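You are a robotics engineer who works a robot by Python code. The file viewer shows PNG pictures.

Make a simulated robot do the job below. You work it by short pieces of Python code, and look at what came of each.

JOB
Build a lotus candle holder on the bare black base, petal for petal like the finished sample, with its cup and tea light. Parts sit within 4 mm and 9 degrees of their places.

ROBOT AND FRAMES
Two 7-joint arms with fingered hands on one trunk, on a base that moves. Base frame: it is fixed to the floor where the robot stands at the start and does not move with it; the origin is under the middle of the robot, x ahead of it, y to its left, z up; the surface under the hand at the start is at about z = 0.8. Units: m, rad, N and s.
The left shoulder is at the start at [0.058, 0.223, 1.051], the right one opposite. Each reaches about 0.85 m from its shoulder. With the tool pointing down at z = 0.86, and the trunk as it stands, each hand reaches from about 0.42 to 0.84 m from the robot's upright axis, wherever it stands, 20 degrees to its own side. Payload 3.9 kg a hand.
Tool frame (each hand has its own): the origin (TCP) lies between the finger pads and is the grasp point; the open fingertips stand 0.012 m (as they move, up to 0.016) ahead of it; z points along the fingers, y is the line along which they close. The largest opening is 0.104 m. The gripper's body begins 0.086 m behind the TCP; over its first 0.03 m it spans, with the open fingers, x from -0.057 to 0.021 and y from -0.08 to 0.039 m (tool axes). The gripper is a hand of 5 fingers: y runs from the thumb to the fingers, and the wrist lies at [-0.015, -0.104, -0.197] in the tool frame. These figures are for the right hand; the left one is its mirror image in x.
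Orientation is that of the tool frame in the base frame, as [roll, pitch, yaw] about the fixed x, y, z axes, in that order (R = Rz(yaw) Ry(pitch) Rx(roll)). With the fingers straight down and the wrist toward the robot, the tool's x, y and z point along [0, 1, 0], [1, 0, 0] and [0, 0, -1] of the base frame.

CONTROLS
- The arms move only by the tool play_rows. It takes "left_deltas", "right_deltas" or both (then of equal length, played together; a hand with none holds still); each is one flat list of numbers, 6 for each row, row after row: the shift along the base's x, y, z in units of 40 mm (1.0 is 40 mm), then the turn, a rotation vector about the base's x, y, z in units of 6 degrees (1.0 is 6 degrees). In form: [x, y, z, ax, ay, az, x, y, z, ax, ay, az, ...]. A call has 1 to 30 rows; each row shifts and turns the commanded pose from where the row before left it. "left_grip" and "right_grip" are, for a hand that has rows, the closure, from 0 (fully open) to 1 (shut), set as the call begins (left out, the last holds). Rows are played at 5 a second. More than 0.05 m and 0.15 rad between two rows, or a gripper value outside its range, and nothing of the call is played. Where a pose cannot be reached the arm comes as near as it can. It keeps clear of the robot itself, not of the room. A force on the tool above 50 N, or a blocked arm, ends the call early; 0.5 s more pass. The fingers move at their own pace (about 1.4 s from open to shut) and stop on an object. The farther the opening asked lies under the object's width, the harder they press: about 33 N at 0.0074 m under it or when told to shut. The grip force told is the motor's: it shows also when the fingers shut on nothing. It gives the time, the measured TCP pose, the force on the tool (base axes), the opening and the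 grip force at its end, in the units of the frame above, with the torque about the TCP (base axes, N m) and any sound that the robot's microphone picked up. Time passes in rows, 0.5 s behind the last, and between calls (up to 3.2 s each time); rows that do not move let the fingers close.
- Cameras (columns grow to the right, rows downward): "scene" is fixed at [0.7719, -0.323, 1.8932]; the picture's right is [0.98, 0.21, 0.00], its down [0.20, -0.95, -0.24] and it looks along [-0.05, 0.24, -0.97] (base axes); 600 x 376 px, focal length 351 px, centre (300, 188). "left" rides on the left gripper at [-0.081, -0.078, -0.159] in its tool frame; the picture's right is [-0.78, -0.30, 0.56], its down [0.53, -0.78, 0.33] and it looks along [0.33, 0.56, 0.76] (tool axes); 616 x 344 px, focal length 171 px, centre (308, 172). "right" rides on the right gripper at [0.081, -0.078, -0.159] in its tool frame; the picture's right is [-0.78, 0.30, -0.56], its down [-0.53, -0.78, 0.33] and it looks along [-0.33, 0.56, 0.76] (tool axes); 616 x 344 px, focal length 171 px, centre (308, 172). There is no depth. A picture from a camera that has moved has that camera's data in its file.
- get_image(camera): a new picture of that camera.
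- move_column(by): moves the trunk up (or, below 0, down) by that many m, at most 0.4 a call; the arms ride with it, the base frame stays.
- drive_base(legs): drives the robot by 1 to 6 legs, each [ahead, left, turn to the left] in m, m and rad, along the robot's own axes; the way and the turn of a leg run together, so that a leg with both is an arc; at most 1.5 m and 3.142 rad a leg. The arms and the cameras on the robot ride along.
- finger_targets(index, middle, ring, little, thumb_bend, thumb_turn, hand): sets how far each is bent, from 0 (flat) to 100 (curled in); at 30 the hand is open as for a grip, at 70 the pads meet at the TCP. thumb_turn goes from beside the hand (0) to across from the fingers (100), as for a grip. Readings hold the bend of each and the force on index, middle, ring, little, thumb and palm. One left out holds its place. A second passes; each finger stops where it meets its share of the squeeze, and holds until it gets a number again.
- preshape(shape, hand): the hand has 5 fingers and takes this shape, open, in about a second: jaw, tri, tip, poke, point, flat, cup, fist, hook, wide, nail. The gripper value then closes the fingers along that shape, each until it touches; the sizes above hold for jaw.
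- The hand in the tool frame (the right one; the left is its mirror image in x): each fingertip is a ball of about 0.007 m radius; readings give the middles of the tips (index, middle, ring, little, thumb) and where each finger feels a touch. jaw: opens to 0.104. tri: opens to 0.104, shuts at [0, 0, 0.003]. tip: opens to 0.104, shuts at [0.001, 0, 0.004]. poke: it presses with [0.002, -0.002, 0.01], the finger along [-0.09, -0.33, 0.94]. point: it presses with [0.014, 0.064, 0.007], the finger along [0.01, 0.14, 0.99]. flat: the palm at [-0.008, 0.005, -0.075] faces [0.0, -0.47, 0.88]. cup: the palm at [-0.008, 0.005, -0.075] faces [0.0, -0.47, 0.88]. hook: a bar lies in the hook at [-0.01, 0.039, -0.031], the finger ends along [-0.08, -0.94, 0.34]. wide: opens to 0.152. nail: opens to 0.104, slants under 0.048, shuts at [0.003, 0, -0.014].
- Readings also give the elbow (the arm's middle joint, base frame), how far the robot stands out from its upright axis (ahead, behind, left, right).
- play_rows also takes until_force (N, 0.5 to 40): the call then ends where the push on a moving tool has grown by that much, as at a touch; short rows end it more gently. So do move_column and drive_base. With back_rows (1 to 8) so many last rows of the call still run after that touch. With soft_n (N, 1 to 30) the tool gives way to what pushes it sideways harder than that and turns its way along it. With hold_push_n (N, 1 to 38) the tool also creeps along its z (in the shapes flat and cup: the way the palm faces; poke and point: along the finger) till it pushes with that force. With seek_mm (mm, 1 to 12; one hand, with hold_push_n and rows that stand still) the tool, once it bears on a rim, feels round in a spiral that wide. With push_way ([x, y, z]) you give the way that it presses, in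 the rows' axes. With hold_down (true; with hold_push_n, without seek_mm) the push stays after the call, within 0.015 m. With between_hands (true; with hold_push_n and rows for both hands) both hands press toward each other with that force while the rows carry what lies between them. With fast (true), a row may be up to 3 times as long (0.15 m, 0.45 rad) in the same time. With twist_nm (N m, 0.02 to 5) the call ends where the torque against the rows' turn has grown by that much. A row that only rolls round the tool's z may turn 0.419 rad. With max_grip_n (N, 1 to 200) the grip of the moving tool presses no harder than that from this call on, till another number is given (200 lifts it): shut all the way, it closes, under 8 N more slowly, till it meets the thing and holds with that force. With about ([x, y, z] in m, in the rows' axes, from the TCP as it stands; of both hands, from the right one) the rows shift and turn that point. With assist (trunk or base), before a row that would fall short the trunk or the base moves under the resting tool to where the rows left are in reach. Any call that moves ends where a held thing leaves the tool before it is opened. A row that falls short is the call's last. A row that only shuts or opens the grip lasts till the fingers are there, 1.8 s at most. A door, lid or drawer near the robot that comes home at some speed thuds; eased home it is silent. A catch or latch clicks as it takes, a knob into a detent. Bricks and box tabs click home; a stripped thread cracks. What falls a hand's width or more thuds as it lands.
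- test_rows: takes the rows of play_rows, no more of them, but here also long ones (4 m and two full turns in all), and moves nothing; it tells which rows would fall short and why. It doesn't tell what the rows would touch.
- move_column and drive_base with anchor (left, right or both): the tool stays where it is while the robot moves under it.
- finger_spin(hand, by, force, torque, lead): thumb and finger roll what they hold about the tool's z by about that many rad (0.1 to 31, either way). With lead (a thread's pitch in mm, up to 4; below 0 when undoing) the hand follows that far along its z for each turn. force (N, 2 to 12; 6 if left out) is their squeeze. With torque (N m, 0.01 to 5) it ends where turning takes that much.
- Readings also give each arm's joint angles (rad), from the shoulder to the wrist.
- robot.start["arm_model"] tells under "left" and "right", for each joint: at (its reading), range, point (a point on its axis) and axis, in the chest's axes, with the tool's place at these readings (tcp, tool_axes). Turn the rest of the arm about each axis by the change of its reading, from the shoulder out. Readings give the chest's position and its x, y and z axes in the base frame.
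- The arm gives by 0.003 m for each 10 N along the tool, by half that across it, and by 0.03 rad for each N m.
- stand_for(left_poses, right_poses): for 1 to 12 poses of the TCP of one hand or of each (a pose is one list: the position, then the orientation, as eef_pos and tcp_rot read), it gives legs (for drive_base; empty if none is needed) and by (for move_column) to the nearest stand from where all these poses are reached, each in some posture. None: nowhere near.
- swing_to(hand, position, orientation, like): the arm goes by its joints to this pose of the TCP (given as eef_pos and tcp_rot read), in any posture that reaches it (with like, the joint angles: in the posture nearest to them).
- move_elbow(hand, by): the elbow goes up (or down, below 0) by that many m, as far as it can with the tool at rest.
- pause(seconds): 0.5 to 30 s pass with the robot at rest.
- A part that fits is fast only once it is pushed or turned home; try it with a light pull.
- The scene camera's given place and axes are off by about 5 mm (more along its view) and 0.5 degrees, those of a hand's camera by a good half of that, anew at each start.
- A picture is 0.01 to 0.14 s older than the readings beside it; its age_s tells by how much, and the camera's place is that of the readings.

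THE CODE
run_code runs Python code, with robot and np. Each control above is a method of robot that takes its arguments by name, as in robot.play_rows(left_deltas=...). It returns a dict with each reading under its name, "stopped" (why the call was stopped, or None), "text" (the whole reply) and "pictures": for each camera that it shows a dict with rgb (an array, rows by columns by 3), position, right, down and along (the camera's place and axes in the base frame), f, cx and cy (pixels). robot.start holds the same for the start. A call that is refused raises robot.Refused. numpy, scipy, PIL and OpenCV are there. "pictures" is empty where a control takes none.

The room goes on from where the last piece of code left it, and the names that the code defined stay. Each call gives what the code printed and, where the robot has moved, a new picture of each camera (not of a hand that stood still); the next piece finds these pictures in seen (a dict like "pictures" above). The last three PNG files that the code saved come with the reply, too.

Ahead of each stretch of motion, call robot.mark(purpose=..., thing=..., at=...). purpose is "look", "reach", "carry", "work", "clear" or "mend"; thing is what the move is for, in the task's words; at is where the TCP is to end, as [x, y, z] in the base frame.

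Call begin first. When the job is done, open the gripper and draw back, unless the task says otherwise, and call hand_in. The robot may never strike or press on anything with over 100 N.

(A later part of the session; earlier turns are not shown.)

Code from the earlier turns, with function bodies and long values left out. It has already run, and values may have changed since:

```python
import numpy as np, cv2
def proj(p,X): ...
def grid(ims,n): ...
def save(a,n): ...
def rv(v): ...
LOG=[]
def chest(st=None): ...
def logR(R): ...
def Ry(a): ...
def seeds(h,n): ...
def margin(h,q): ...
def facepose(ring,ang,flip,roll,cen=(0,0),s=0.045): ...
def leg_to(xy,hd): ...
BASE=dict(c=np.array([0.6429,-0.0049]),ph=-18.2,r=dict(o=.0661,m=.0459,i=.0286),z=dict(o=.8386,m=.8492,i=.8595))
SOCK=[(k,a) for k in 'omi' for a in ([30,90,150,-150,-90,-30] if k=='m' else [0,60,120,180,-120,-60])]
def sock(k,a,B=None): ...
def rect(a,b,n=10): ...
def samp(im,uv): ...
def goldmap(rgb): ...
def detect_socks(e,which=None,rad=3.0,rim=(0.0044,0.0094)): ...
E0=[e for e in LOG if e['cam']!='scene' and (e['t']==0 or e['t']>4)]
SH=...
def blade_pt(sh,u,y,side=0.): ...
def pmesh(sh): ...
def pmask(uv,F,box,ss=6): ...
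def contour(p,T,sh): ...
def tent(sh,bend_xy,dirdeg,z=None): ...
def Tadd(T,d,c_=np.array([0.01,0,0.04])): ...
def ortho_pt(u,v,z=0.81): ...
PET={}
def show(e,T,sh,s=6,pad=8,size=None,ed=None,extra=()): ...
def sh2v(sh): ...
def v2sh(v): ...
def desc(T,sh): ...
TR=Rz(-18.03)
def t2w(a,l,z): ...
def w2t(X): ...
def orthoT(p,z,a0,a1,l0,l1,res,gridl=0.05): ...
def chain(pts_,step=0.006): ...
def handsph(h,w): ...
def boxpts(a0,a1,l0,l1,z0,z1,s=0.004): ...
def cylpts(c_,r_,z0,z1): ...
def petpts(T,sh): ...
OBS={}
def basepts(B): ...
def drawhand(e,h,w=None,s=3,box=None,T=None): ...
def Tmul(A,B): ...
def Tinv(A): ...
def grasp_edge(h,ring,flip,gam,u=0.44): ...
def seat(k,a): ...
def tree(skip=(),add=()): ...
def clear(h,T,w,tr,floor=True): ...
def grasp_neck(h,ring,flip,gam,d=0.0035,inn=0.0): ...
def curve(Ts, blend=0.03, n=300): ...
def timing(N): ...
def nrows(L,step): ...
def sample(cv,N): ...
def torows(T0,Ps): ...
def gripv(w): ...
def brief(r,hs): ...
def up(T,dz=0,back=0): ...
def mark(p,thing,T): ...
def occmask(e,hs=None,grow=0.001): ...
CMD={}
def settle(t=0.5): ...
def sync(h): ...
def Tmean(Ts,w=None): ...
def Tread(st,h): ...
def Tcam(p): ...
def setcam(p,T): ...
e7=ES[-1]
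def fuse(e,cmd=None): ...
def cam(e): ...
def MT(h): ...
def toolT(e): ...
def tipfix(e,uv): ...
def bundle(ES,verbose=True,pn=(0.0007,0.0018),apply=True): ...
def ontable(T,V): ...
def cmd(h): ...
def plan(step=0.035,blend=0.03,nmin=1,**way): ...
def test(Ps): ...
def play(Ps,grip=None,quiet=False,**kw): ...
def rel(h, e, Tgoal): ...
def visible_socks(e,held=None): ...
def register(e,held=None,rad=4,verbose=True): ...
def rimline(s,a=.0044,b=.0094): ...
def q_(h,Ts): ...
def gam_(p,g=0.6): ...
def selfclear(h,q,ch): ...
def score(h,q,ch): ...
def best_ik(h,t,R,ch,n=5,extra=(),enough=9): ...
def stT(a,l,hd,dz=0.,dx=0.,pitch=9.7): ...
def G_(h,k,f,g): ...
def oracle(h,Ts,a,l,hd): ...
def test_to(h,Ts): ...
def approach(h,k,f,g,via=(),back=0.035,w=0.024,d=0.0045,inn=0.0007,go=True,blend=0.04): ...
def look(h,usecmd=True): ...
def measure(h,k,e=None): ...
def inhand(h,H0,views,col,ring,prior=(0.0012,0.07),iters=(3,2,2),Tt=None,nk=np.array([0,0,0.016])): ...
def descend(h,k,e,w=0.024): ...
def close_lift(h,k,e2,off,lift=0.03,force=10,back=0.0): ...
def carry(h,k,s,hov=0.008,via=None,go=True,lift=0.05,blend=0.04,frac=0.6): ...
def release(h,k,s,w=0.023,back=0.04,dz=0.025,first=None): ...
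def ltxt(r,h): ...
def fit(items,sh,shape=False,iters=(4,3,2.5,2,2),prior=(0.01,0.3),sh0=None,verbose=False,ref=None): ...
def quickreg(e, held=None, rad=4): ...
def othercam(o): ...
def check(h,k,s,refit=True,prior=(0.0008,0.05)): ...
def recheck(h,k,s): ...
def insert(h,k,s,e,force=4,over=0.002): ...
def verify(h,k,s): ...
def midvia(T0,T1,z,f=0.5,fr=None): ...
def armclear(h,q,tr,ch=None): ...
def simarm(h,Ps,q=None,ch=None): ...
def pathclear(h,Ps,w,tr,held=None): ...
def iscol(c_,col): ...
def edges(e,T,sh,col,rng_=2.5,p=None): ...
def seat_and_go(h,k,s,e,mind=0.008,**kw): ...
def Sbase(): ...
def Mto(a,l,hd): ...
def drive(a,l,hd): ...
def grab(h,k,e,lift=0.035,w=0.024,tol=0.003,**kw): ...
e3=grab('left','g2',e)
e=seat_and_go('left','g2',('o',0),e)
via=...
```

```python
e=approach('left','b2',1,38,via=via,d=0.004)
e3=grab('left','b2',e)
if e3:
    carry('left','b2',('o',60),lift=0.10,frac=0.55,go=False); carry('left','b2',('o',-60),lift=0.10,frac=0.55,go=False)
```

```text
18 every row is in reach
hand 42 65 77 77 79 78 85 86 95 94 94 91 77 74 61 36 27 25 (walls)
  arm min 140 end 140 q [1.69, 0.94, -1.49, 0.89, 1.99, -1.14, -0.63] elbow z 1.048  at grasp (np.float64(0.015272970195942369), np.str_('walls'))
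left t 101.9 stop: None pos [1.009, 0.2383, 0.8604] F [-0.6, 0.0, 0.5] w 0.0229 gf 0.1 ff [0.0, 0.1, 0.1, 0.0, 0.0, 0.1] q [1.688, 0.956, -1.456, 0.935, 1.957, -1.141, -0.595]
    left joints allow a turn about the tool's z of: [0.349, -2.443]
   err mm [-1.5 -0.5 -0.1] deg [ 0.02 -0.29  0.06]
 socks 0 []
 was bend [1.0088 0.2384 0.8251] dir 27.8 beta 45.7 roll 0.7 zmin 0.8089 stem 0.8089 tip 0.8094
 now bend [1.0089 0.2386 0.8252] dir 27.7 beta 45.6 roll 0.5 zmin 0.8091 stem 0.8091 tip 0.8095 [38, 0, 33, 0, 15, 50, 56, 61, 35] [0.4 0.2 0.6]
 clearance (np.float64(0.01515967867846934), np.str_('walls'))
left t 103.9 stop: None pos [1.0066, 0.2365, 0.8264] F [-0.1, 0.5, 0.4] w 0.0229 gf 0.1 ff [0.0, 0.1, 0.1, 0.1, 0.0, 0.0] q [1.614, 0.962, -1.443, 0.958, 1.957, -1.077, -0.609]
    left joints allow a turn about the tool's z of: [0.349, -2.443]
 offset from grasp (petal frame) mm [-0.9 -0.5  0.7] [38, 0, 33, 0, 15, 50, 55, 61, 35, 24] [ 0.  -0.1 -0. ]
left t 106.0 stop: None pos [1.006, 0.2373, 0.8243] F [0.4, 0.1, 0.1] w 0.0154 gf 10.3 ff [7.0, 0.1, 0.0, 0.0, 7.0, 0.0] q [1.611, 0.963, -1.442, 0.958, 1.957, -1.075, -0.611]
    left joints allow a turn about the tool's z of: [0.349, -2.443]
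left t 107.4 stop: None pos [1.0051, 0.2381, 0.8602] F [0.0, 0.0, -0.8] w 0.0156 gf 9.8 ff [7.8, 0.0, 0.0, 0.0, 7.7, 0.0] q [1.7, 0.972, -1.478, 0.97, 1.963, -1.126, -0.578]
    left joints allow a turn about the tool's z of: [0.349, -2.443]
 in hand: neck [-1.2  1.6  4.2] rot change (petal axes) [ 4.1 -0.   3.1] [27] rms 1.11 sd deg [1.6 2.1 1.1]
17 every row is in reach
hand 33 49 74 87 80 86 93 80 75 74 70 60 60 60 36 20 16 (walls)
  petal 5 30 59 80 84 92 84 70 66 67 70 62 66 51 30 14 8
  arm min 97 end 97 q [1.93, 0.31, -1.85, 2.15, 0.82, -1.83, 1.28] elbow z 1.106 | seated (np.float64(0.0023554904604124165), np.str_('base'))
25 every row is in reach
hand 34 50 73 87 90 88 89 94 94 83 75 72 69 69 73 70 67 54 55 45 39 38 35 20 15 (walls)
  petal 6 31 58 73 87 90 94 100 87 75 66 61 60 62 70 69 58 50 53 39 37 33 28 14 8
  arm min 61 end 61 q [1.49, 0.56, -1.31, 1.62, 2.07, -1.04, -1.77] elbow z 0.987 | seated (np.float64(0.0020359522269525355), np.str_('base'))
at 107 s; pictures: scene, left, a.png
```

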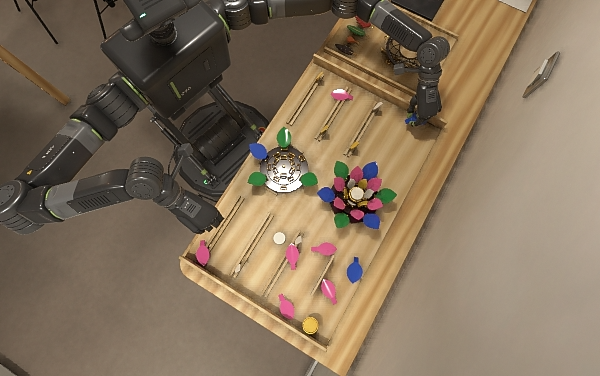

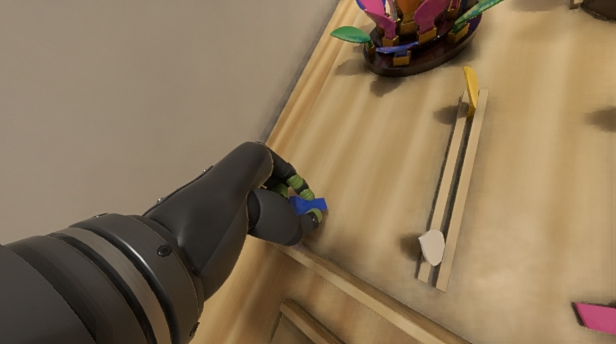

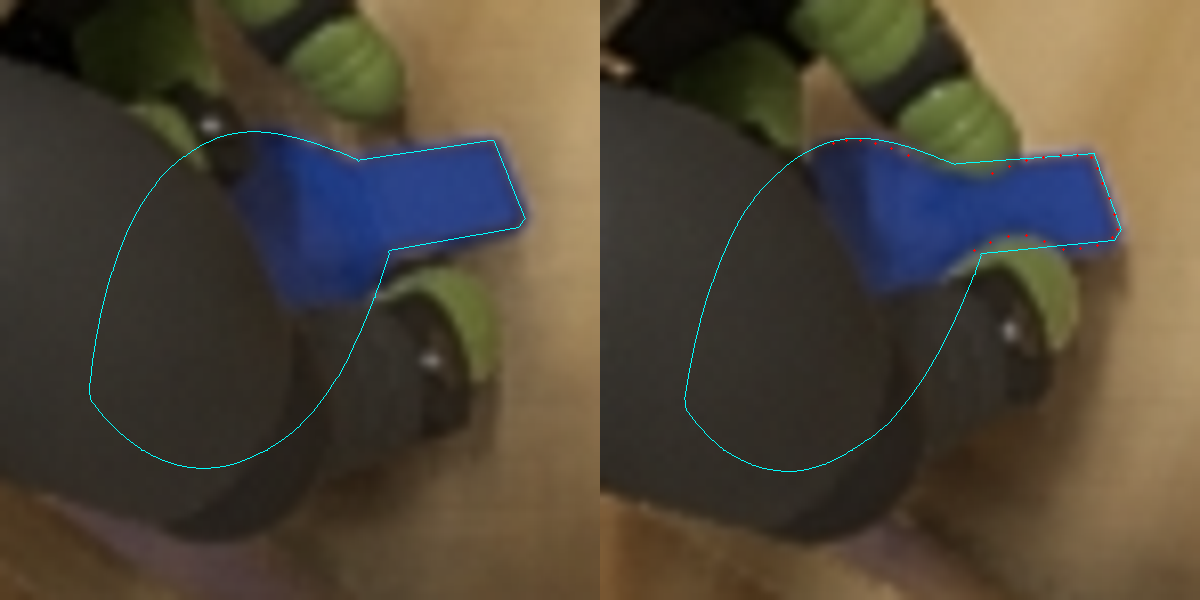

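```python
_occ=occmask
def occmask(e,hs=None,grow=0.001):
    m=_occ(e,hs,grow); p=cam(e); st=e['st']
    for h in hs or('left','right'):
        t,R=toolT(e) if e['cam']==h else Tread(st,h)
        for j,rad in((0,0.0078),(4,0.0098)):
            X=t+R@np.array(st[h+'_fingertips'][j]); z=(X-p['position'])@p['along']
            if z>0.03:
                d=X-p['position']; d/=np.linalg.norm(d); u=np.cross(d,[.3,.5,.8]); u/=np.linalg.norm(u); v=np.cross(d,u); an=np.linspace(0,6.283,20)
                cv2.fillConvexPoly(m,np.clip(proj(p,X+rad*(np.cos(an)[:,None]*u+np.sin(an)[:,None]*v))-0.5,-5000,5000).round().astype(np.int32),1)
    return m
it=PET['b2']; e3['occ']=occmask(e3,grow=-0.001); it['H']=inhand('left',Tinv(it['G']),[e3],'blue','o',prior=(0.0012,0.08))
e=carry('left','b2',('o',60),lift=0.10,frac=0.55)
```

```text
in hand: neck [-0.6  0.8  4.4] rot change (petal axes) [ 0.2 -0.1 -1.3] [16] rms 0.43 sd deg [2.5 2.5 1.5]
17 every row is in reach
hand 33 49 74 87 81 86 93 79 74 73 70 59 59 58 36 20 15 (walls)
  petal 5 30 59 80 84 91 85 71 66 67 70 62 66 52 30 14 8
  arm min 103 end 103 q [1.95, 0.27, -1.85, 2.06, 0.94, -1.82, 1.28] elbow z 1.115 | seated (np.float64(0.0019236080584861988), np.str_('base'))
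left t 112.1 stop: None pos [0.6891, 0.0407, 0.8671] F [0.0, 0.4, -0.4] w 0.0147 gf 10.5 ff [7.4, 0.1, 0.0, 0.0, 7.5, 0.1] q [2.037, 0.248, -1.927, 2.065, 1.0, -1.738, 1.335]
    left joints allow a turn about the tool's z of: [3.491, -1.571]
   err mm [0.2 0.6 0.4] deg [ 0.3   0.42 -0.01]
rms 0.65 base [ 0.6419 -0.0031] -18.07 [0.066  0.0456 0.0285] [0.8389 0.8489 0.8589] sd [0.0003 0.0003 0.0004]
 mounts [-0.0818 -0.0769 -0.1587] [ 0.0827 -0.0793 -0.1592]
 tool corr mm [(-0.3, -0.1, -0.3), (0.2, 0.3, 0.5), (-0.6, -0.2, 0.5), (-0.0, -0.2, -0.1), (0.3, 0.1, 0.0), (0.3, -0.7, -0.1)]
 socks 9 [1.  0.1 0.2 0.  0.1 0.4 0.1 0.1 0.2]
 in hand: neck [-0.6  1.1  4.4] rot change (petal axes) [-0.1  1.2  0.1] [16, 0, 27] rms 0.57 sd deg [1.6 1.3 0.8]
 stem end in socket frame [-0.1 -0.8  7.9] [0.2 1.3 0.1]
at 112 s; pictures: scene, left, a.png
```

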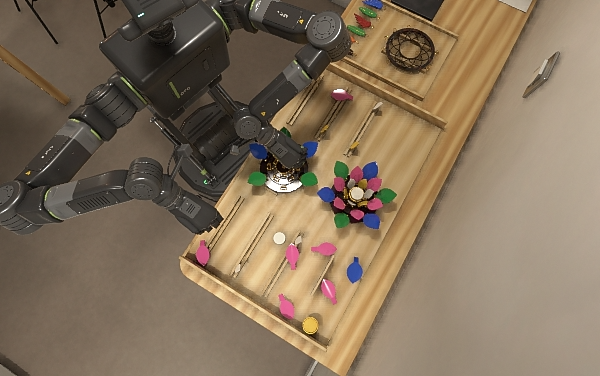

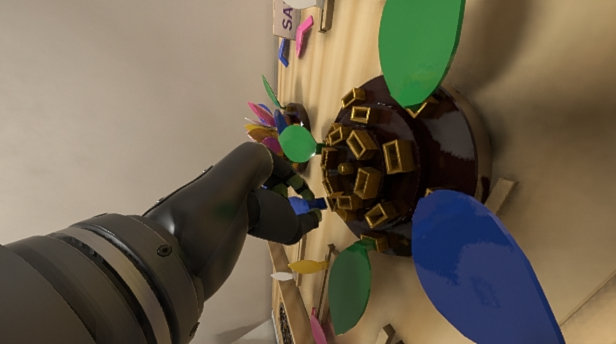

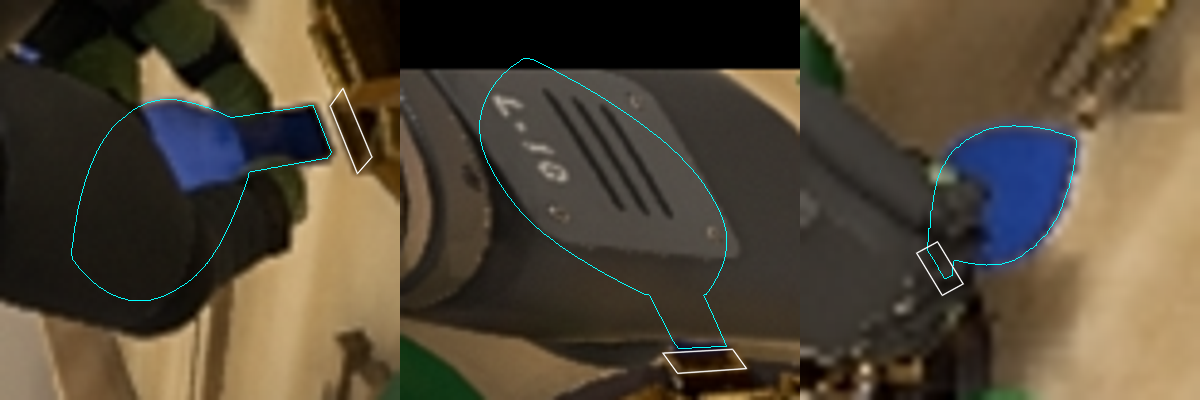

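```python
e=seat_and_go('left','b2',('o',60),e)
```

```text
None of 12 [-0.3, -0.5, 2.3] w 0.0128 gf 10.2 [8.0, 0.0, 0.0, 0.0, 7.4, 0.1] []
 in hand: neck [-0.4  1.1  4.2] rot change (petal axes) [ 1.3 -1.1 -1.2] [5, 0, 29] rms 0.23 sd deg [2.7 2.  1.3]
 stem end in socket frame [  0.6  -0.5 -11.1] [ 0.8 -1.3 -1.1]
 tips over rim [[-0.1, -11.8, 5.3], [-1.3, 12.4, 6.8]]
left t 118.2 stop: None pos [0.6695, 0.023, 0.9015] F [-0.4, 0.7, -1.0] w 0.022 gf 0.0 ff [0.0, 0.0, 0.0, 0.0, 0.0, 0.0] q [2.094, 0.175, -1.848, 2.028, 1.091, -1.81, 1.312]
    left joints allow a turn about the tool's z of: [3.142, -1.222]
 placed b2 ('o', 60) [  1.6  -0.6 -11.4] [-1.   0.2 -0.4] [45, 0, 37]
at 118 s; pictures: scene, left, a.png, b.png
```

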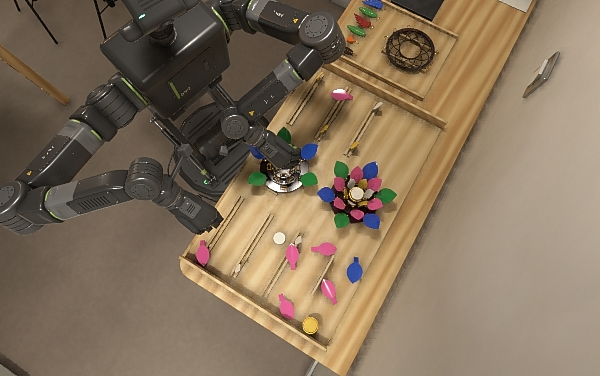

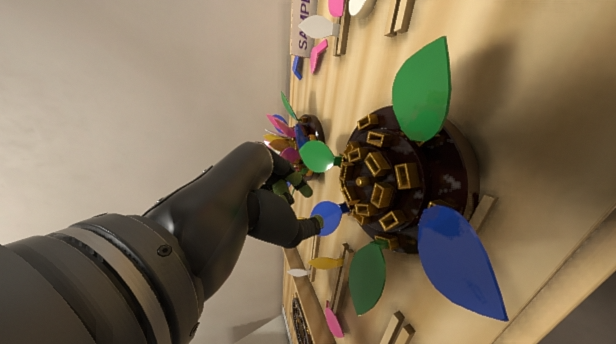

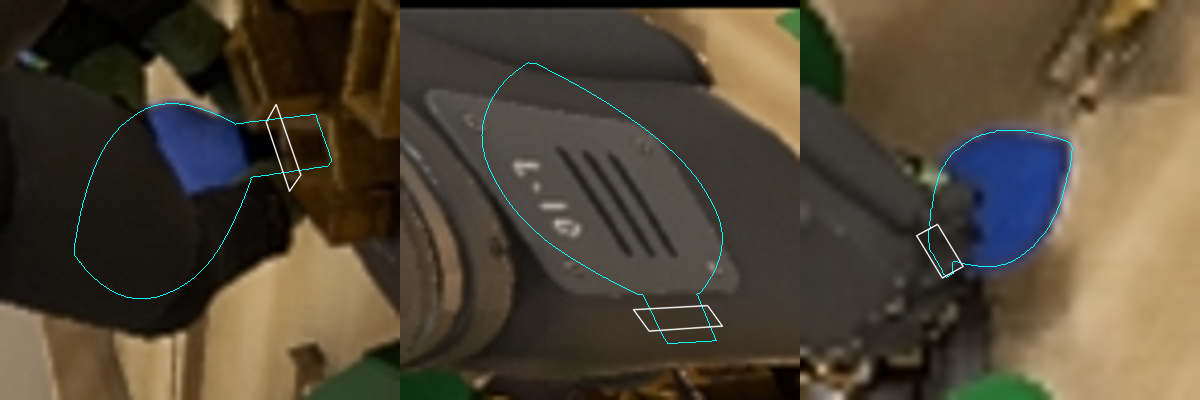

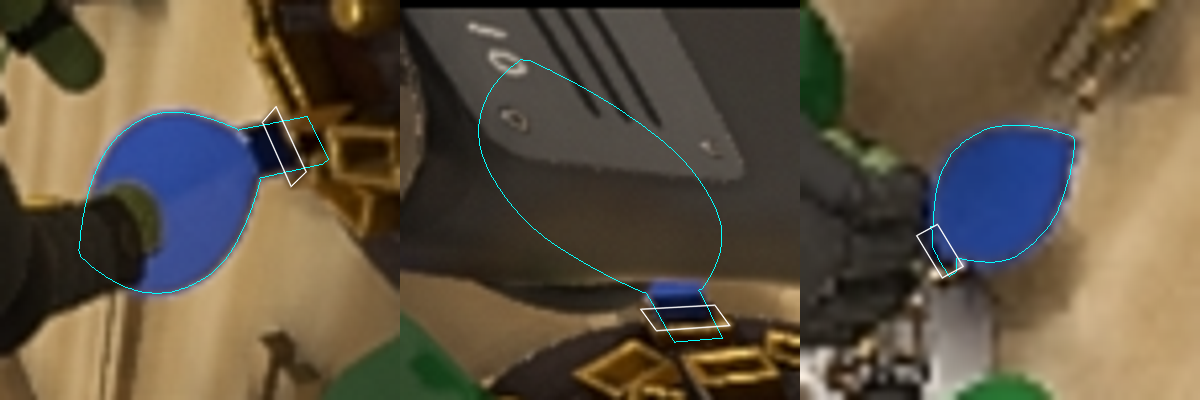

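```python
def evs(c_,t0,t1): return [x_ for x_ in LOG if x_['cam']==c_ and t0<=x_['t']<=t1 and 'T' in x_]
vA=[E0[3],evs('left',33,34)[0],evs('left',38,39)[0],evs('left',58,60)[0]]
ims=[orthoT(cam(x_),0.819,-0.01,0.09,0.27,0.39,0.0003,0.01) for x_ in vA]
vB=[E0[0],e7,evs('right',26,27)[0],evs('left',42,43)[0]]
ims+=[orthoT(cam(x_),0.819,-0.125,-0.025,-0.40,-0.28,0.0003,0.01) for x_ in vB]
vC=[E0[1],e7,evs('right',26,27)[0],E0[3]]
ims+=[orthoT(cam(x_),0.819,0.11,0.21,-0.28,-0.16,0.0003,0.01) for x_ in vC]
save(grid(ims,4),'a.png')
for k in('p1','p2','p3','p4','p5','p6'):
    T=PET[k]['T']; print(k,w2t(T[0]+T[1]@[0,0,0.017]),w2t(T[0]),desc(T,SH['m']))
```

```text
p1 [0.0559 0.3335 0.8236] [0.0688 0.3385 0.8138] bend [0.7951 0.2954 0.826 ] dir -178.3 beta 54.5 roll -2.6 zmin 0.8124 stem 0.8124 tip 0.8203
p2 [-0.0907 -0.3315  0.8243] [-0.0995 -0.321   0.8142] bend [ 0.4546 -0.2944  0.8268] dir -69.3 beta 53.7 roll -1.7 zmin 0.8130 stem 0.8130 tip 0.8218
p3 [ 0.1765 -0.2419  0.8224] [ 0.1841 -0.2526  0.8116] bend [ 0.7342 -0.2857  0.8251] dir 106.2 beta 50.3 roll -1.2 zmin 0.8104 stem 0.8104 tip 0.8236
p4 [ 0.2154 -0.1653  0.8211] [ 0.2027 -0.173   0.8128] bend [ 0.7994 -0.2272  0.8231] dir 12.5 beta 60.9 roll -1.4 zmin 0.8107 stem 0.8115 tip 0.8107
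p5 [ 0.3279 -0.2653  0.8214] [ 0.3401 -0.2735  0.8129] bend [ 0.8696 -0.3551  0.8235] dir 128.1 beta 59.8 roll 0.0 zmin 0.8117 stem 0.8117 tip 0.8123
p6 [ 0.2009 -0.343   0.8223] [ 0.1884 -0.3347  0.8144] bend [ 0.7293 -0.3954  0.8243] dir -51.4 beta 62.1 roll -0.0 zmin 0.8107 stem 0.8132 tip 0.8107
at 118 s; pictures: a.png
```

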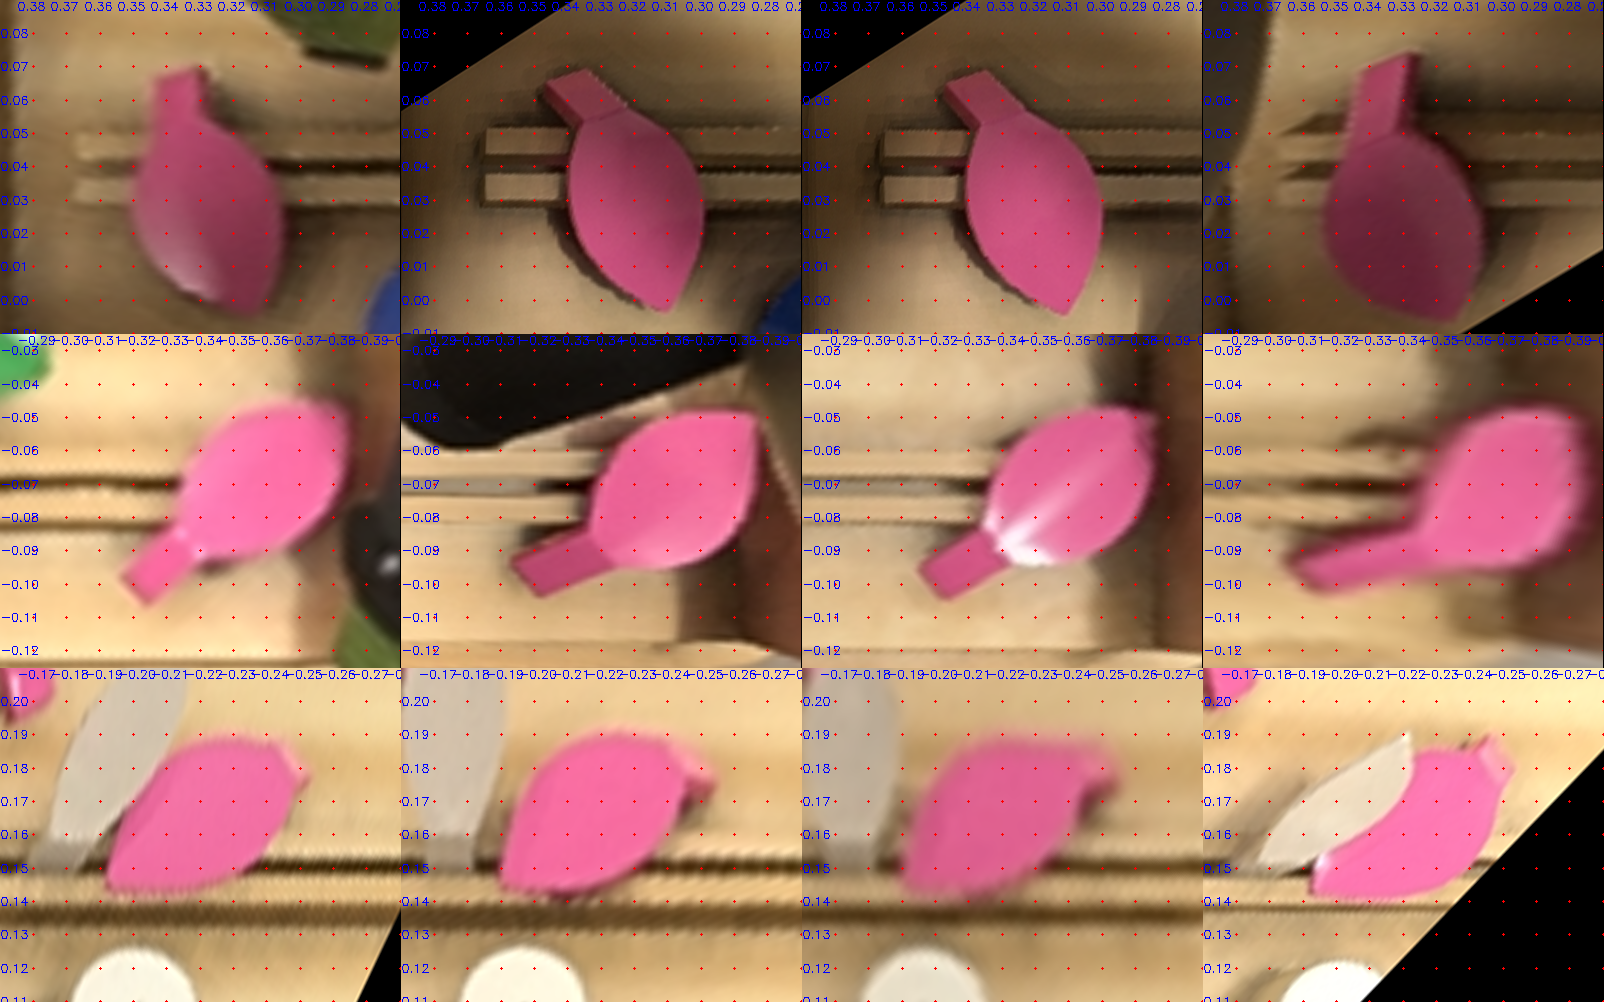

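```python
ZTAB=0.8095
OBS['racks']=np.vstack([boxpts(a-.0105,a+.0105,s*.143,s*.366,.8155,.8195,0.002) for a in(-.0705,.0405,.150) for s in(1,-1)])
OBS['base']=basepts(BASE)
def droop(s): t,R=seat(*s); return t-R[:,0]*0.0004,R@Ry(3.5)
full={s:petpts(droop(s),SH[s[0]]) for s in SOCK}
def cl2(h,T,w,tr):
    Sn=handsph(h,w); X=T[0]+Sn[:,:3]@T[1].T; d,j=tr[0].query(X); d=d-Sn[:,3]; out=''
    for m in(Sn[:,2]>-0.006,Sn[:,2]<=-0.006):
        i=np.where(m)[0][d[m].argmin()]; out+='%3.0f %-6s'%(d[i]*1000,tr[1][j[i]][:6])
    return out
print('place, all other pinks present')
s=('m',90); tr=tree([],[('m%d'%s2[1],full[s2]) for s2 in SOCK if s2[0]=='m' and s2!=s]+[('o-60',full[('o',-60)])])
for f in(0,1):
    print('neck',f,' | '.join('g%d '%g+cl2('right',Tmul(up(seat(*s),0.001),grasp_neck('right','m',f,g,d=0.004,inn=0.0007)),0.021,tr) for g in(15,22,30,38,46,52)))
    print('edge',f,' | '.join('g%d '%g+cl2('right',Tmul(seat(*s),grasp_edge('right','m',f,g)),0.046,tr) for g in(15,22,30,38,46,52)))
for k in('p1','p2','p3','p4','p5','p6'):
    h='left' if k=='p1' else 'right'; tr=tree([k])
    for f in(0,1):
        print(k,'neck',f,' | '.join('g%d '%g+cl2(h,Tmul(PET[k]['T'],grasp_neck(h,'m',f,g,d=0.004,inn=0.001)),0.022,tr) for g in(22,30,38,46,52)))
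        if k in('p1','p2','p3'): print(k,'edge',f,' | '.join('g%d '%g+cl2(h,Tmul(PET[k]['T'],grasp_edge(h,'m',f,g)),0.048,tr) for g in(22,30,38,46,52)))
```

```text
place, all other pinks present
neck 0 g15   3 base    5 m30    | g22   3 base    5 m30    | g30   3 base    5 m30    | g38   3 base    1 base   | g46   3 base   -8 base   | g52   3 base  -10 m-90  
edge 0 g15  10 m30    12 m30    | g22  10 m30    11 m30    | g30   9 m30    10 m30    | g38   8 m30     9 m30    | g46   8 m30     8 m30    | g52   7 m30     7 m30   
neck 1 g15   3 base    5 m150   | g22   3 base    5 m150   | g30   3 base    4 base   | g38   3 base    3 base   | g46   3 base    1 base   | g52   2 base   -0 base  
edge 1 g15   9 m150   10 m150   | g22   9 m150    9 m150   | g30   8 m150    8 m150   | g38   8 m150    7 m150   | g46   7 m150    6 m150   | g52   6 m150    5 m150  
p1 neck 0 g22  -2 racks   8 racks  | g30  -2 racks   9 racks  | g38  -2 racks   9 racks  | g46  -2 racks  10 racks  | g52  -2 racks  10 racks 
p1 edge 0 g22  -1 racks  10 racks  | g30  -1 racks  11 racks  | g38  -1 racks  12 racks  | g46  -1 racks  13 racks  | g52  -1 racks  13 racks 
p1 neck 1 g22  -2 racks   8 racks  | g30  -2 racks  10 racks  | g38  -2 racks  11 racks  | g46  -2 racks  12 racks  | g52  -2 racks  13 racks 
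p1 edge 1 g22  -1 racks  -8 y3     | g30  -1 racks  -2 y3     | g38  -1 racks   4 y3     | g46  -1 racks  11 racks  | g52  -1 racks  11 racks 
p2 neck 0 g22  -2 racks   7 racks  | g30  -2 racks   8 racks  | g38  -2 racks   9 racks  | g46  -2 racks   9 racks  | g52  -2 racks   9 racks 
p2 edge 0 g22   3 walls  -7 walls  | g30   4 walls  -6 walls  | g38   5 walls  -3 walls  | g46   6 walls  -0 walls  | g52   6 walls   2 walls 
p2 neck 1 g22  -2 racks   1 walls  | g30  -2 racks   8 walls  | g38  -2 racks  12 racks  | g46  -2 racks  12 racks  | g52  -2 racks  12 racks 
p2 edge 1 g22   5 walls  -8 walls  | g30   6 walls  -4 walls  | g38   7 walls   2 walls  | g46   7 racks   4 walls  | g52   7 racks   6 walls 
p3 neck 0 g22  -4 racks   6 racks  | g30  -4 racks   6 racks  | g38  -4 racks   7 racks  | g46  -4 racks   7 racks  | g52  -4 racks   8 racks 
p3 edge 0 g22   2 racks  -5 w2     | g30   2 racks  -1 w2     | g38   2 racks   7 w2     | g46   2 racks  14 racks  | g52   2 racks  13 racks 
p3 neck 1 g22  -4 racks   2 w2     | g30  -4 racks   3 w2     | g38  -4 racks  10 w2     | g46  -4 racks  11 racks  | g52  -4 racks  11 racks 
p3 edge 1 g22   2 racks  -2 w2     | g30   2 racks   6 w2     | g38   2 racks  10 w2     | g46   2 racks  12 w2     | g52   2 racks  14 w2    
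p4 neck 0 g22  24 sign   -9 sign   | g30  25 sign   -5 sign   | g38  26 sign    1 sign   | g46  27 sign    8 sign   | g52  27 sign   12 sign  
p4 neck 1 g22  27 sign   -2 sign   | g30  27 sign    3 sign   | g38  28 sign    3 sign   | g46  29 sign    8 sign   | g52  30 sign   12 sign  
p5 neck 0 g22  37 sign   -2 sign   | g30  37 sign    6 sign   | g38  38 sign   13 sign   | g46  38 sign   20 sign   | g52  39 sign   24 sign  
p5 neck 1 g22  36 sign   -8 sign   | g30  37 sign   -9 sign   | g38  37 sign   -8 sign   | g46  38 sign   -7 sign   | g52  39 sign   -2 sign  
p6 neck 0 g22  18 walls  -7 walls  | g30  19 walls  -3 walls  | g38  19 walls   0 walls  | g46  20 walls   4 walls  | g52  20 walls   6 walls 
p6 neck 1 g22  21 walls  -9 cup    | g30  21 walls  -3 cup    | g38  22 walls   5 cup    | g46  22 walls  12 walls  | g52  22 walls  14 walls
at 118 s; pictures: none, as the robot has not moved
```

```python
def grasp_edge(h,ring,flip,gam,u=0.45,up_=0.0):
    sh=SH[ring]; g=np.radians(gam); z=np.array([np.sin(g),0,-np.cos(g)]); xo=np.array([np.cos(g),0,np.sin(g)]); th=np.radians(sh['th'])
    x_=xo*(1 if flip==0 else -1)*(1 if h=='right' else -1); R=np.stack([x_,np.cross(z,x_),z],1)
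    return blade_pt(sh,u,0.)+up_*np.array([-np.cos(th),0,np.sin(th)])-0.003*z,R
def approach(h,k,f,g,via=(),back=0.035,w=0.024,d=0.004,inn=0.0007,go=True,blend=0.04,G=None):
    it=PET[k]; G=grasp_neck(h,it['ring'],f,g,d=d,inn=inn) if G is None else G; Tp=Tmul(it['T'],G); it['G']=G; it['nk']=G[0]+0.003*G[1][:,2]
    Ps=plan(blend=blend,**{h:list(via)+[up(Tp,0,back+0.03),up(Tp,0,back)]}); tx=test(Ps); print(len(Ps[h]),tx); print(pathclear(h,Ps[h],w,tree()),' at grasp',cl2(h,Tp,w,tree([k])))
    if not go or 'every row' not in tx: return
    mark('reach',it['col']+' petal',Tp); r=play(Ps,grip={h:w})
    return measure(h,k)
tr=tree(['b3'],[('m-150',full[('m',-150)])]); print('b3 place with that pink in:',cl2('right',Tmul(seat('o',-60),G_('right','b3',1,38)),0.021,tr))
ch=chest()
for g in(22,30,38):
    G=grasp_edge('left','m',0,g,up_=0.001); print(g,best_ik('left',*Tmul(PET['p1']['T'],G),ch,10),best_ik('left',*Tmul(seat('m',-150),G),ch,10))
G=grasp_edge('left','m',0,34,up_=0.001); Tp=Tmul(PET['p1']['T'],G); T=CMD['left']; print(np.degrees(logR(Tp[1]@T[1].T)))
via=[up(T,0.04),midvia(T,Tp,1.0,0.5,0.5)]
approach('left','p1',0,34,via=via,G=G,w=0.05,go=False)
```

```text
b3 place with that pink in:   2 base    3 base  
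22 (np.float64(0.0849208624069906), array([-0.2043,  1.0943,  0.4426,  2.4283,  1.0746, -1.1527, -0.5605])) (np.float64(0.450089924805833), array([ 1.8321,  0.6702, -1.6401,  2.0632,  1.5126, -0.7963,  0.7692]))
30 (np.float64(0.1686573221742882), array([-0.1588,  1.1876,  0.418 ,  2.3446,  1.2471, -1.1585, -0.5267])) (np.float64(0.49682975203145796), array([ 1.4149,  0.6607, -1.1905,  2.0164,  1.4978, -1.0326,  0.6519]))
38 (np.float64(0.2624834834577179), array([-0.1064,  1.28  ,  0.3618,  2.2508,  1.4198, -1.1483, -0.5161])) (np.float64(0.5466293515679219), array([ 1.3403,  0.6776, -1.1435,  1.9666,  1.6186, -0.9872,  0.5738]))
[ -4.6751  18.5726 -40.6955]
14 every row is in reach
hand 47 70 79 80 87 102 99 85 73 73 52 40 36 30 (y3)
  arm min 140 end 140 q [2.04, 1.69, -1.83, 2.35, 1.47, -0.95, -0.42] elbow z 1.041  at grasp  -0 racks  13 racks
at 118 s; pictures: scene
```

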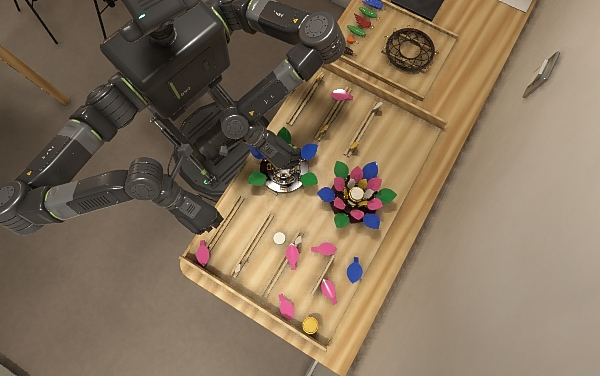

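```python
G=grasp_edge('left','m',0,34,u=0.47,up_=0.0013)
e=approach('left','p1',0,34,via=via,G=G,w=0.05)
```

```text
14 every row is in reach
hand 47 70 79 80 87 102 100 85 74 74 51 39 36 31 (y3)
  arm min 140 end 140 q [2.04, 1.69, -1.83, 2.35, 1.47, -0.95, -0.41] elbow z 1.040  at grasp   0 racks  13 racks 
left t 122.2 stop: None pos [0.753, 0.2913, 0.8636] F [-0.7, -0.6, 0.1] w 0.0485 gf 0.1 ff [0.1, 0.0, 0.1, 0.0, 0.0, 0.0] q [2.047, 1.691, -1.833, 2.363, 1.456, -0.951, -0.396]
    left joints allow a turn about the tool's z of: [3.491, -0.349]
   err mm [-0.7 -1.2 -0.5] deg [-0.02 -0.3  -0.02]
rms 0.64 base [ 0.6419 -0.0031] -18.06 [0.066  0.0456 0.0285] [0.8389 0.8488 0.8588] sd [0.0003 0.0003 0.0004]
 mounts [-0.0818 -0.0769 -0.1587] [ 0.0827 -0.0793 -0.1592]
 tool corr mm [(-0.6, -0.1, 0.4), (-0.0, -0.1, -0.1), (0.3, 0.1, -0.0), (0.3, -0.7, -0.1), (0.0, -0.2, 0.2), (0.1, -0.1, 0.2)]
 socks 2 [0.1 0.1]
 was bend [0.7951 0.2954 0.826 ] dir -178.3 beta 54.5 roll -2.6 zmin 0.8124 stem 0.8124 tip 0.8203
 now bend [0.7952 0.2957 0.8244] dir -178.6 beta 54.3 roll -3.2 zmin 0.8106 stem 0.8106 tip 0.8188 [34, 0, 44, 0, 57, 72, 73, 45] [0.3 0.2 0.4]
at 122 s; pictures: scene, left, a.png
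```

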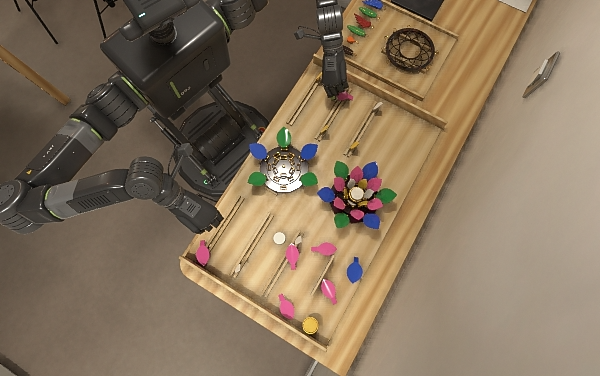

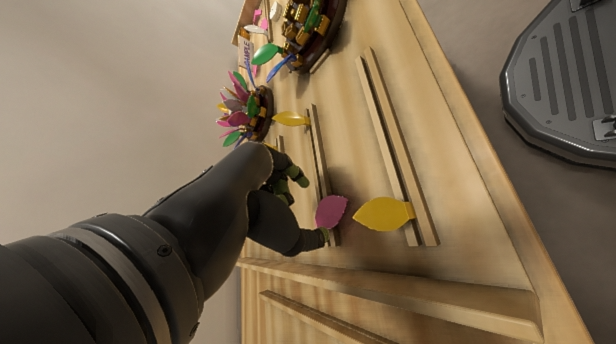

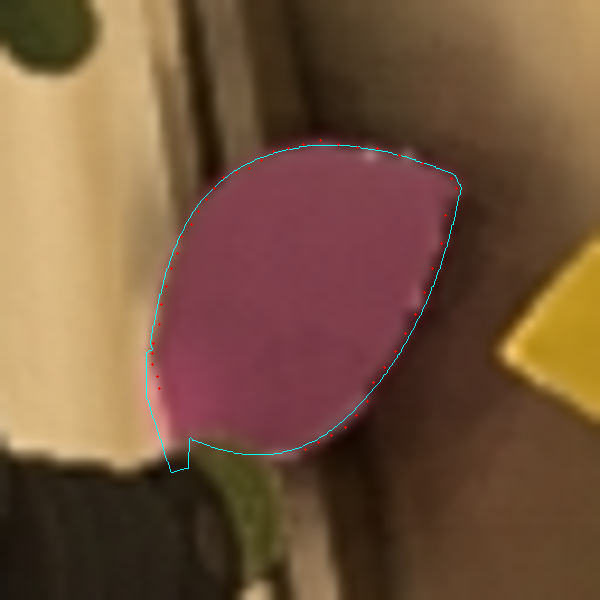

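```python
def close_lift(h,k,e2,off,lift=0.03,force=10,back=0.0,fix=True):
    it=PET[k]; Tt=toolT(e2); CMD[h]=Tt; Tc=Tt
    if fix and np.linalg.norm(off)>0.0015:
        Tc=(Tt[0]-it['T'][1]@off,Tt[1]); play({h:[Tc]},quiet=True)
    r=play({h:[Tc]},grip={h:0.0},max_grip_n=force,quiet=True); print(' closed w',r[h+'_width'],'gf',r[h+'_grasp_force'],r[h+'_finger forces'],r[h+'_force'])
    H0=Tmul(Tinv(Tc),it['T']); mark('carry',it['col']+' petal',up(Tc,lift,back))
    r=play(plan(step=0.014,**{h:[up(Tc,lift,back)]}),quiet=True); print(' lifted',r['stopped'],'w',r[h+'_width'],'gf',r[h+'_grasp_force'],r[h+'_finger forces'],r.get(h+'_touch'))
    e3=look(h); e3['occ']=occmask(e3,grow=-0.001); it['H']=inhand(h,H0,[e3],it['col'],it['ring'],nk=it['nk']); it['hv']=[e3]
    T=Tmul(toolT(e3),it['H']); sh=SH[it['ring']]
    save(np.hstack([show(e2,it['T'],sh,size=500,pad=10),show(e3,T,sh,size=500,pad=10,ed=edges(e3,T,sh,it['col']))]),'a.png'); return e3
it=PET['p1']; it['G']=grasp_edge('left','m',0,34,u=0.48,up_=0.002)
e3=grab('left','p1',e,w=0.0485,force=8,fix=False)
```

```text
clearance (np.float64(-0.0011356157001011355), np.str_('racks'))
left t 124.5 stop: stopped in row 6 (left hand): the force on the tool changed by as much as was asked; the commanded pose now lies on the row's line, as far along as the tool got pos [0.7633, 0.2939, 0.8331] F [-0.9, -0.6, 0.8] w 0.0485 gf 0.1 ff [1.0, 0.0, 0.0, 0.0, 0.0, 0.0] q [1.977, 1.674, -1.88, 2.314, 1.408, -0.862, -0.424]
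    left joints allow a turn about the tool's z of: [3.491, -0.524] | stopped in row 6 (left hand): the force on the tool changed by as much as was asked; the commanded pose now lies on the row's line, as far along as the tool got
 offset from grasp (petal frame) mm [-3.1 -0.1  3.8] [33, 0, 43, 0, 58, 60, 69, 45, 43] [ 0.2 -0.5  0.9]
NOT CLOSED
at 125 s; pictures: scene, left, a.png
```

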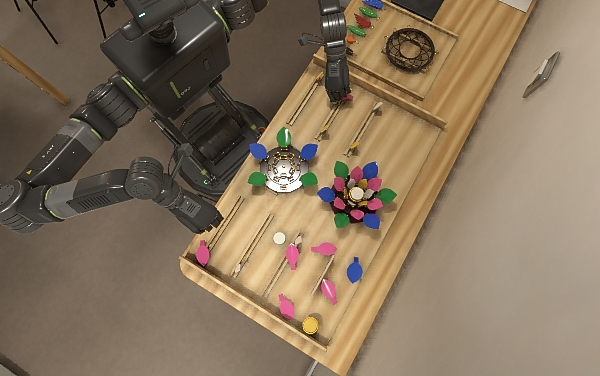

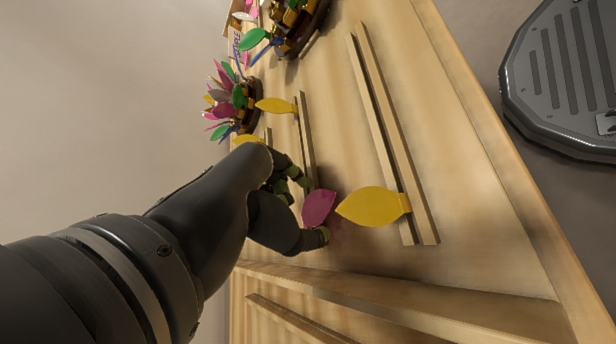

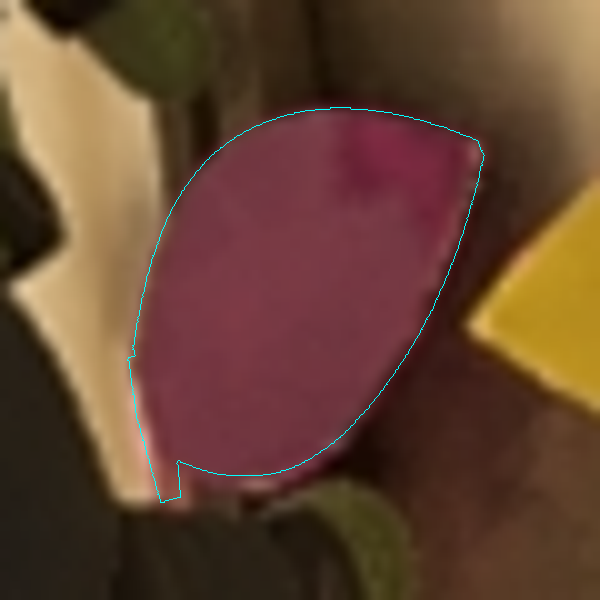

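```python
_hs=handsph
def handsph(h,w):
    S_=_hs(h,w); yt=w/2+0.007; return np.vstack([S_,[0,yt-0.001,0.006,0.006],[0,-yt+0.001,0.006,0.006]])
OBS['racks']=np.vstack([boxpts(a-.0105,a+.0105,s*.143,s*.366,.813,.821,0.002) for a in(-.0705,.0405,.150) for s in(1,-1)])
def skew(G,ring,psi):
    th=np.radians(SH[ring]['th']); n=np.array([-np.cos(th),0,np.sin(th)]); c_=G[0]+0.003*G[1][:,2]; R=rv(n*np.radians(psi))@G[1]; return c_-0.003*R[:,2],R
it=PET['p1']; print(desc(it['T'],SH['m'])); tr=tree(['p1']); print('now',cl2('left',toolT(it['last'][0]),0.0485,tr))
trp=tree(['p1'],[('o-60',full[('o',-60)])])
for psi in(-20,-12,12,20):
    for u in(0.52,0.56,0.6):
        G=skew(grasp_edge('left','m',0,34,u=u,up_=0.0005),'m',psi); T=Tmul(it['T'],G)
        print(psi,u,'y axis',np.round(T[1][:,1]@TR,2),cl2('left',T,0.046,tr),'| closed',cl2('left',T,0.037,tr),'| place',cl2('left',Tmul(seat('m',-150),G),0.044,trp))
```

```text
bend [0.7951 0.2956 0.8233] dir -178.7 beta 54.6 roll -3.6 zmin 0.8096 stem 0.8096 tip 0.8175
now  -0 racks  14 racks 
-20 0.52 y axis [-0.01 -1.   -0.09]  -0 racks  12 racks  | closed  -0 racks  12 racks  | place  16 b1     27 b1    
-20 0.56 y axis [-0.01 -1.   -0.09]   2 racks  13 racks  | closed   2 racks  13 racks  | place  17 b1     28 b1    
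-20 0.6 y axis [-0.01 -1.   -0.09]   4 racks  15 racks  | closed   4 racks  15 racks  | place  18 b1     28 b1    
-12 0.52 y axis [ 0.13 -0.99 -0.08]  -4 racks   9 racks  | closed  -4 racks  10 racks  | place  17 b1     28 b1    
-12 0.56 y axis [ 0.13 -0.99 -0.08]  -2 racks  10 racks  | closed  -2 racks  11 racks  | place  18 b1     29 b1    
-12 0.6 y axis [ 0.13 -0.99 -0.08]  -0 racks  11 racks  | closed   1 racks  12 racks  | place  18 b1     30 b1    
12 0.52 y axis [ 0.52 -0.85 -0.04]  -5 racks   8 racks  | closed  -5 racks   8 racks  | place  16 g3     29 g3    
12 0.56 y axis [ 0.52 -0.85 -0.04]  -5 racks   8 racks  | closed  -5 racks   8 racks  | place  17 g3     30 g3    
12 0.6 y axis [ 0.52 -0.85 -0.04]  -5 racks   7 racks  | closed  -5 racks   7 racks  | place  18 g3     31 g3    
20 0.52 y axis [ 0.63 -0.77 -0.03]  -5 racks   8 racks  | closed  -5 racks   8 racks  | place  15 g3     28 g3    
20 0.56 y axis [ 0.63 -0.77 -0.03]  -6 racks   8 racks  | closed  -5 racks   8 racks  | place  16 g3     29 g3    
20 0.6 y axis [ 0.63 -0.77 -0.03]  -5 racks   8 racks  | closed  -5 racks   8 racks  | place  17 g3     29 g3
at 125 s; pictures: none, as the robot has not moved
```

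```python
G=skew(grasp_edge('left','m',0,34,u=0.565,up_=0.0005),'m',-20); it['G']=G; it['nk']=G[0]+0.003*G[1][:,2]; Tp=Tmul(it['T'],G)
CMD['left']=toolT(it['last'][0]); T=CMD['left']; mark('mend','pink petal',Tp)
Ps=dict(left=[(T[0]*0.7+Tp[0]*0.3+[0,0,0.004],rv(logR(Tp[1]@T[1].T)*0.3)@T[1]),(T[0]*0.3+Tp[0]*0.7+[0,0,0.007],rv(logR(Tp[1]@T[1].T)*0.68)@T[1]),up(Tp,0.008),up(Tp,0.005),up(Tp,0.002),Tp]); print(test(Ps)); print(pathclear('left',Ps['left'],0.0485,tree()))
def arrive(h,k,r):
    it=PET[k]; brief(r,[h]); e2=look(h,not r['stopped']); quickreg(e2); it['views']=list(it['views'])+[e2]
    fit([it],SH[it['ring']],iters=(3,2),ref=e2,prior=(0.002,0.03)); X=Tmul(Tinv(it['T']),toolT(e2)); off=X[0]-it['G'][0]
    print(' offset from grasp (petal frame) mm',np.round(off*1000,1),'world',np.round(it['T'][1]@off*1000,1),it['n'][-1],np.round(np.degrees(logR(X[1]@it['G'][1].T)),1)); it['last']=(e2,off); return e2,off
r=play(Ps,until_force=5,quiet=True); e2,off=arrive('left','p1',r)
if np.linalg.norm(off)<0.0025: e3=close_lift('left','p1',e2,off,lift=0.035,force=8,fix=False)
else: save(show(e2,it['T'],SH['m'],size=600,pad=14),'a.png')
```

```text
every row is in reach
hand 2 2 4 3 2 2 (racks)
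  arm min 119 end 119 q [1.97, 1.63, -1.89, 2.18, 1.75, -0.92, -0.99] elbow z 1.045
left t 126.3 stop: None pos [0.7594, 0.2945, 0.8255] F [0.2, -0.5, -0.3] w 0.0489 gf 0.0 ff [0.0, 0.0, 0.0, 0.0, 0.0, 0.1] q [1.946, 1.634, -1.857, 2.196, 1.742, -0.922, -0.981]
    left joints allow a turn about the tool's z of: [3.316, -0.873]
 offset from grasp (petal frame) mm [ 2.  -0.1 -1.6] world [ 0.1  0.2 -2.5] 33 [-0.1  0.6 -0.4]
at 126 s; pictures: scene, left, a.png
```

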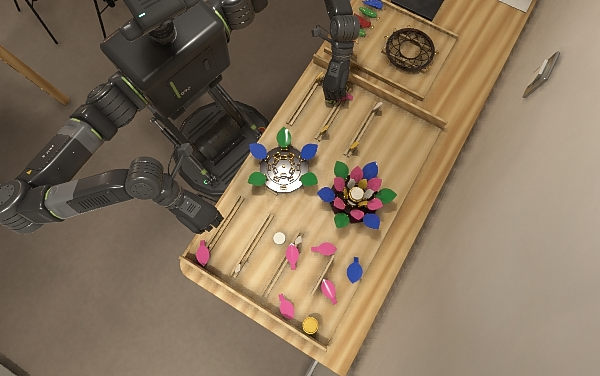

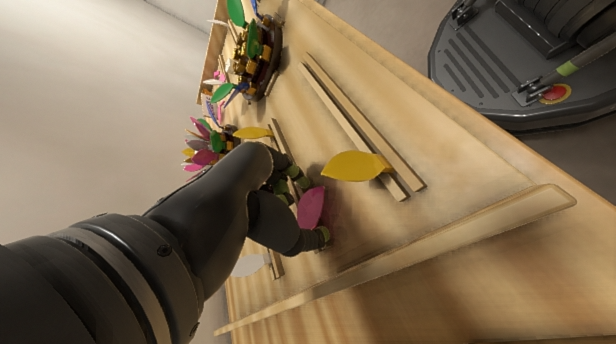

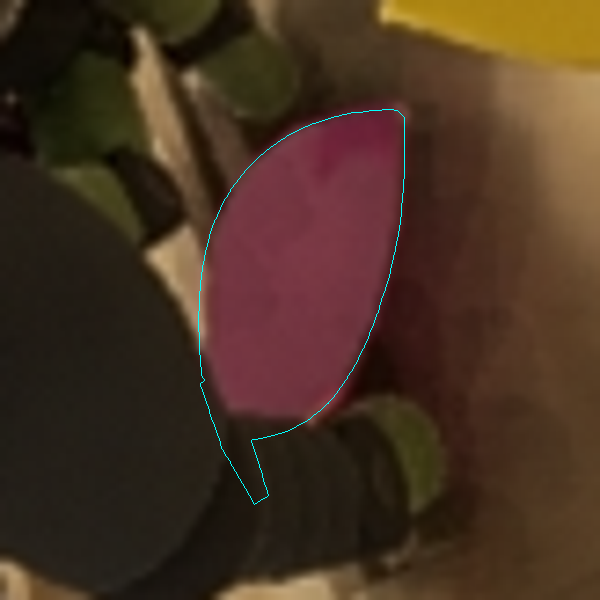

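```python
e3=close_lift('left','p1',e2,off*0.62,lift=0.035,force=8)
```

```text
closed w 0.0364 gf 7.9 [5.4, 0.0, 0.0, 0.0, 5.0, 0.1] [-0.3, 0.1, 0.2]
 lifted None w 0.0347 gf 8.1 [6.5, 0.0, 0.0, 0.0, 6.0, 0.1] [[0.0019, 0.0197, 0.0035], None, None, None, [0.0023, -0.0186, 0.0036]]
 in hand: neck [1.5 0.7 1.4] rot change (petal axes) [-4.6 -3.7 -0.3] [19] rms 0.87 sd deg [1.7 1.4 1.6]
at 129 s; pictures: scene, left, a.png
```

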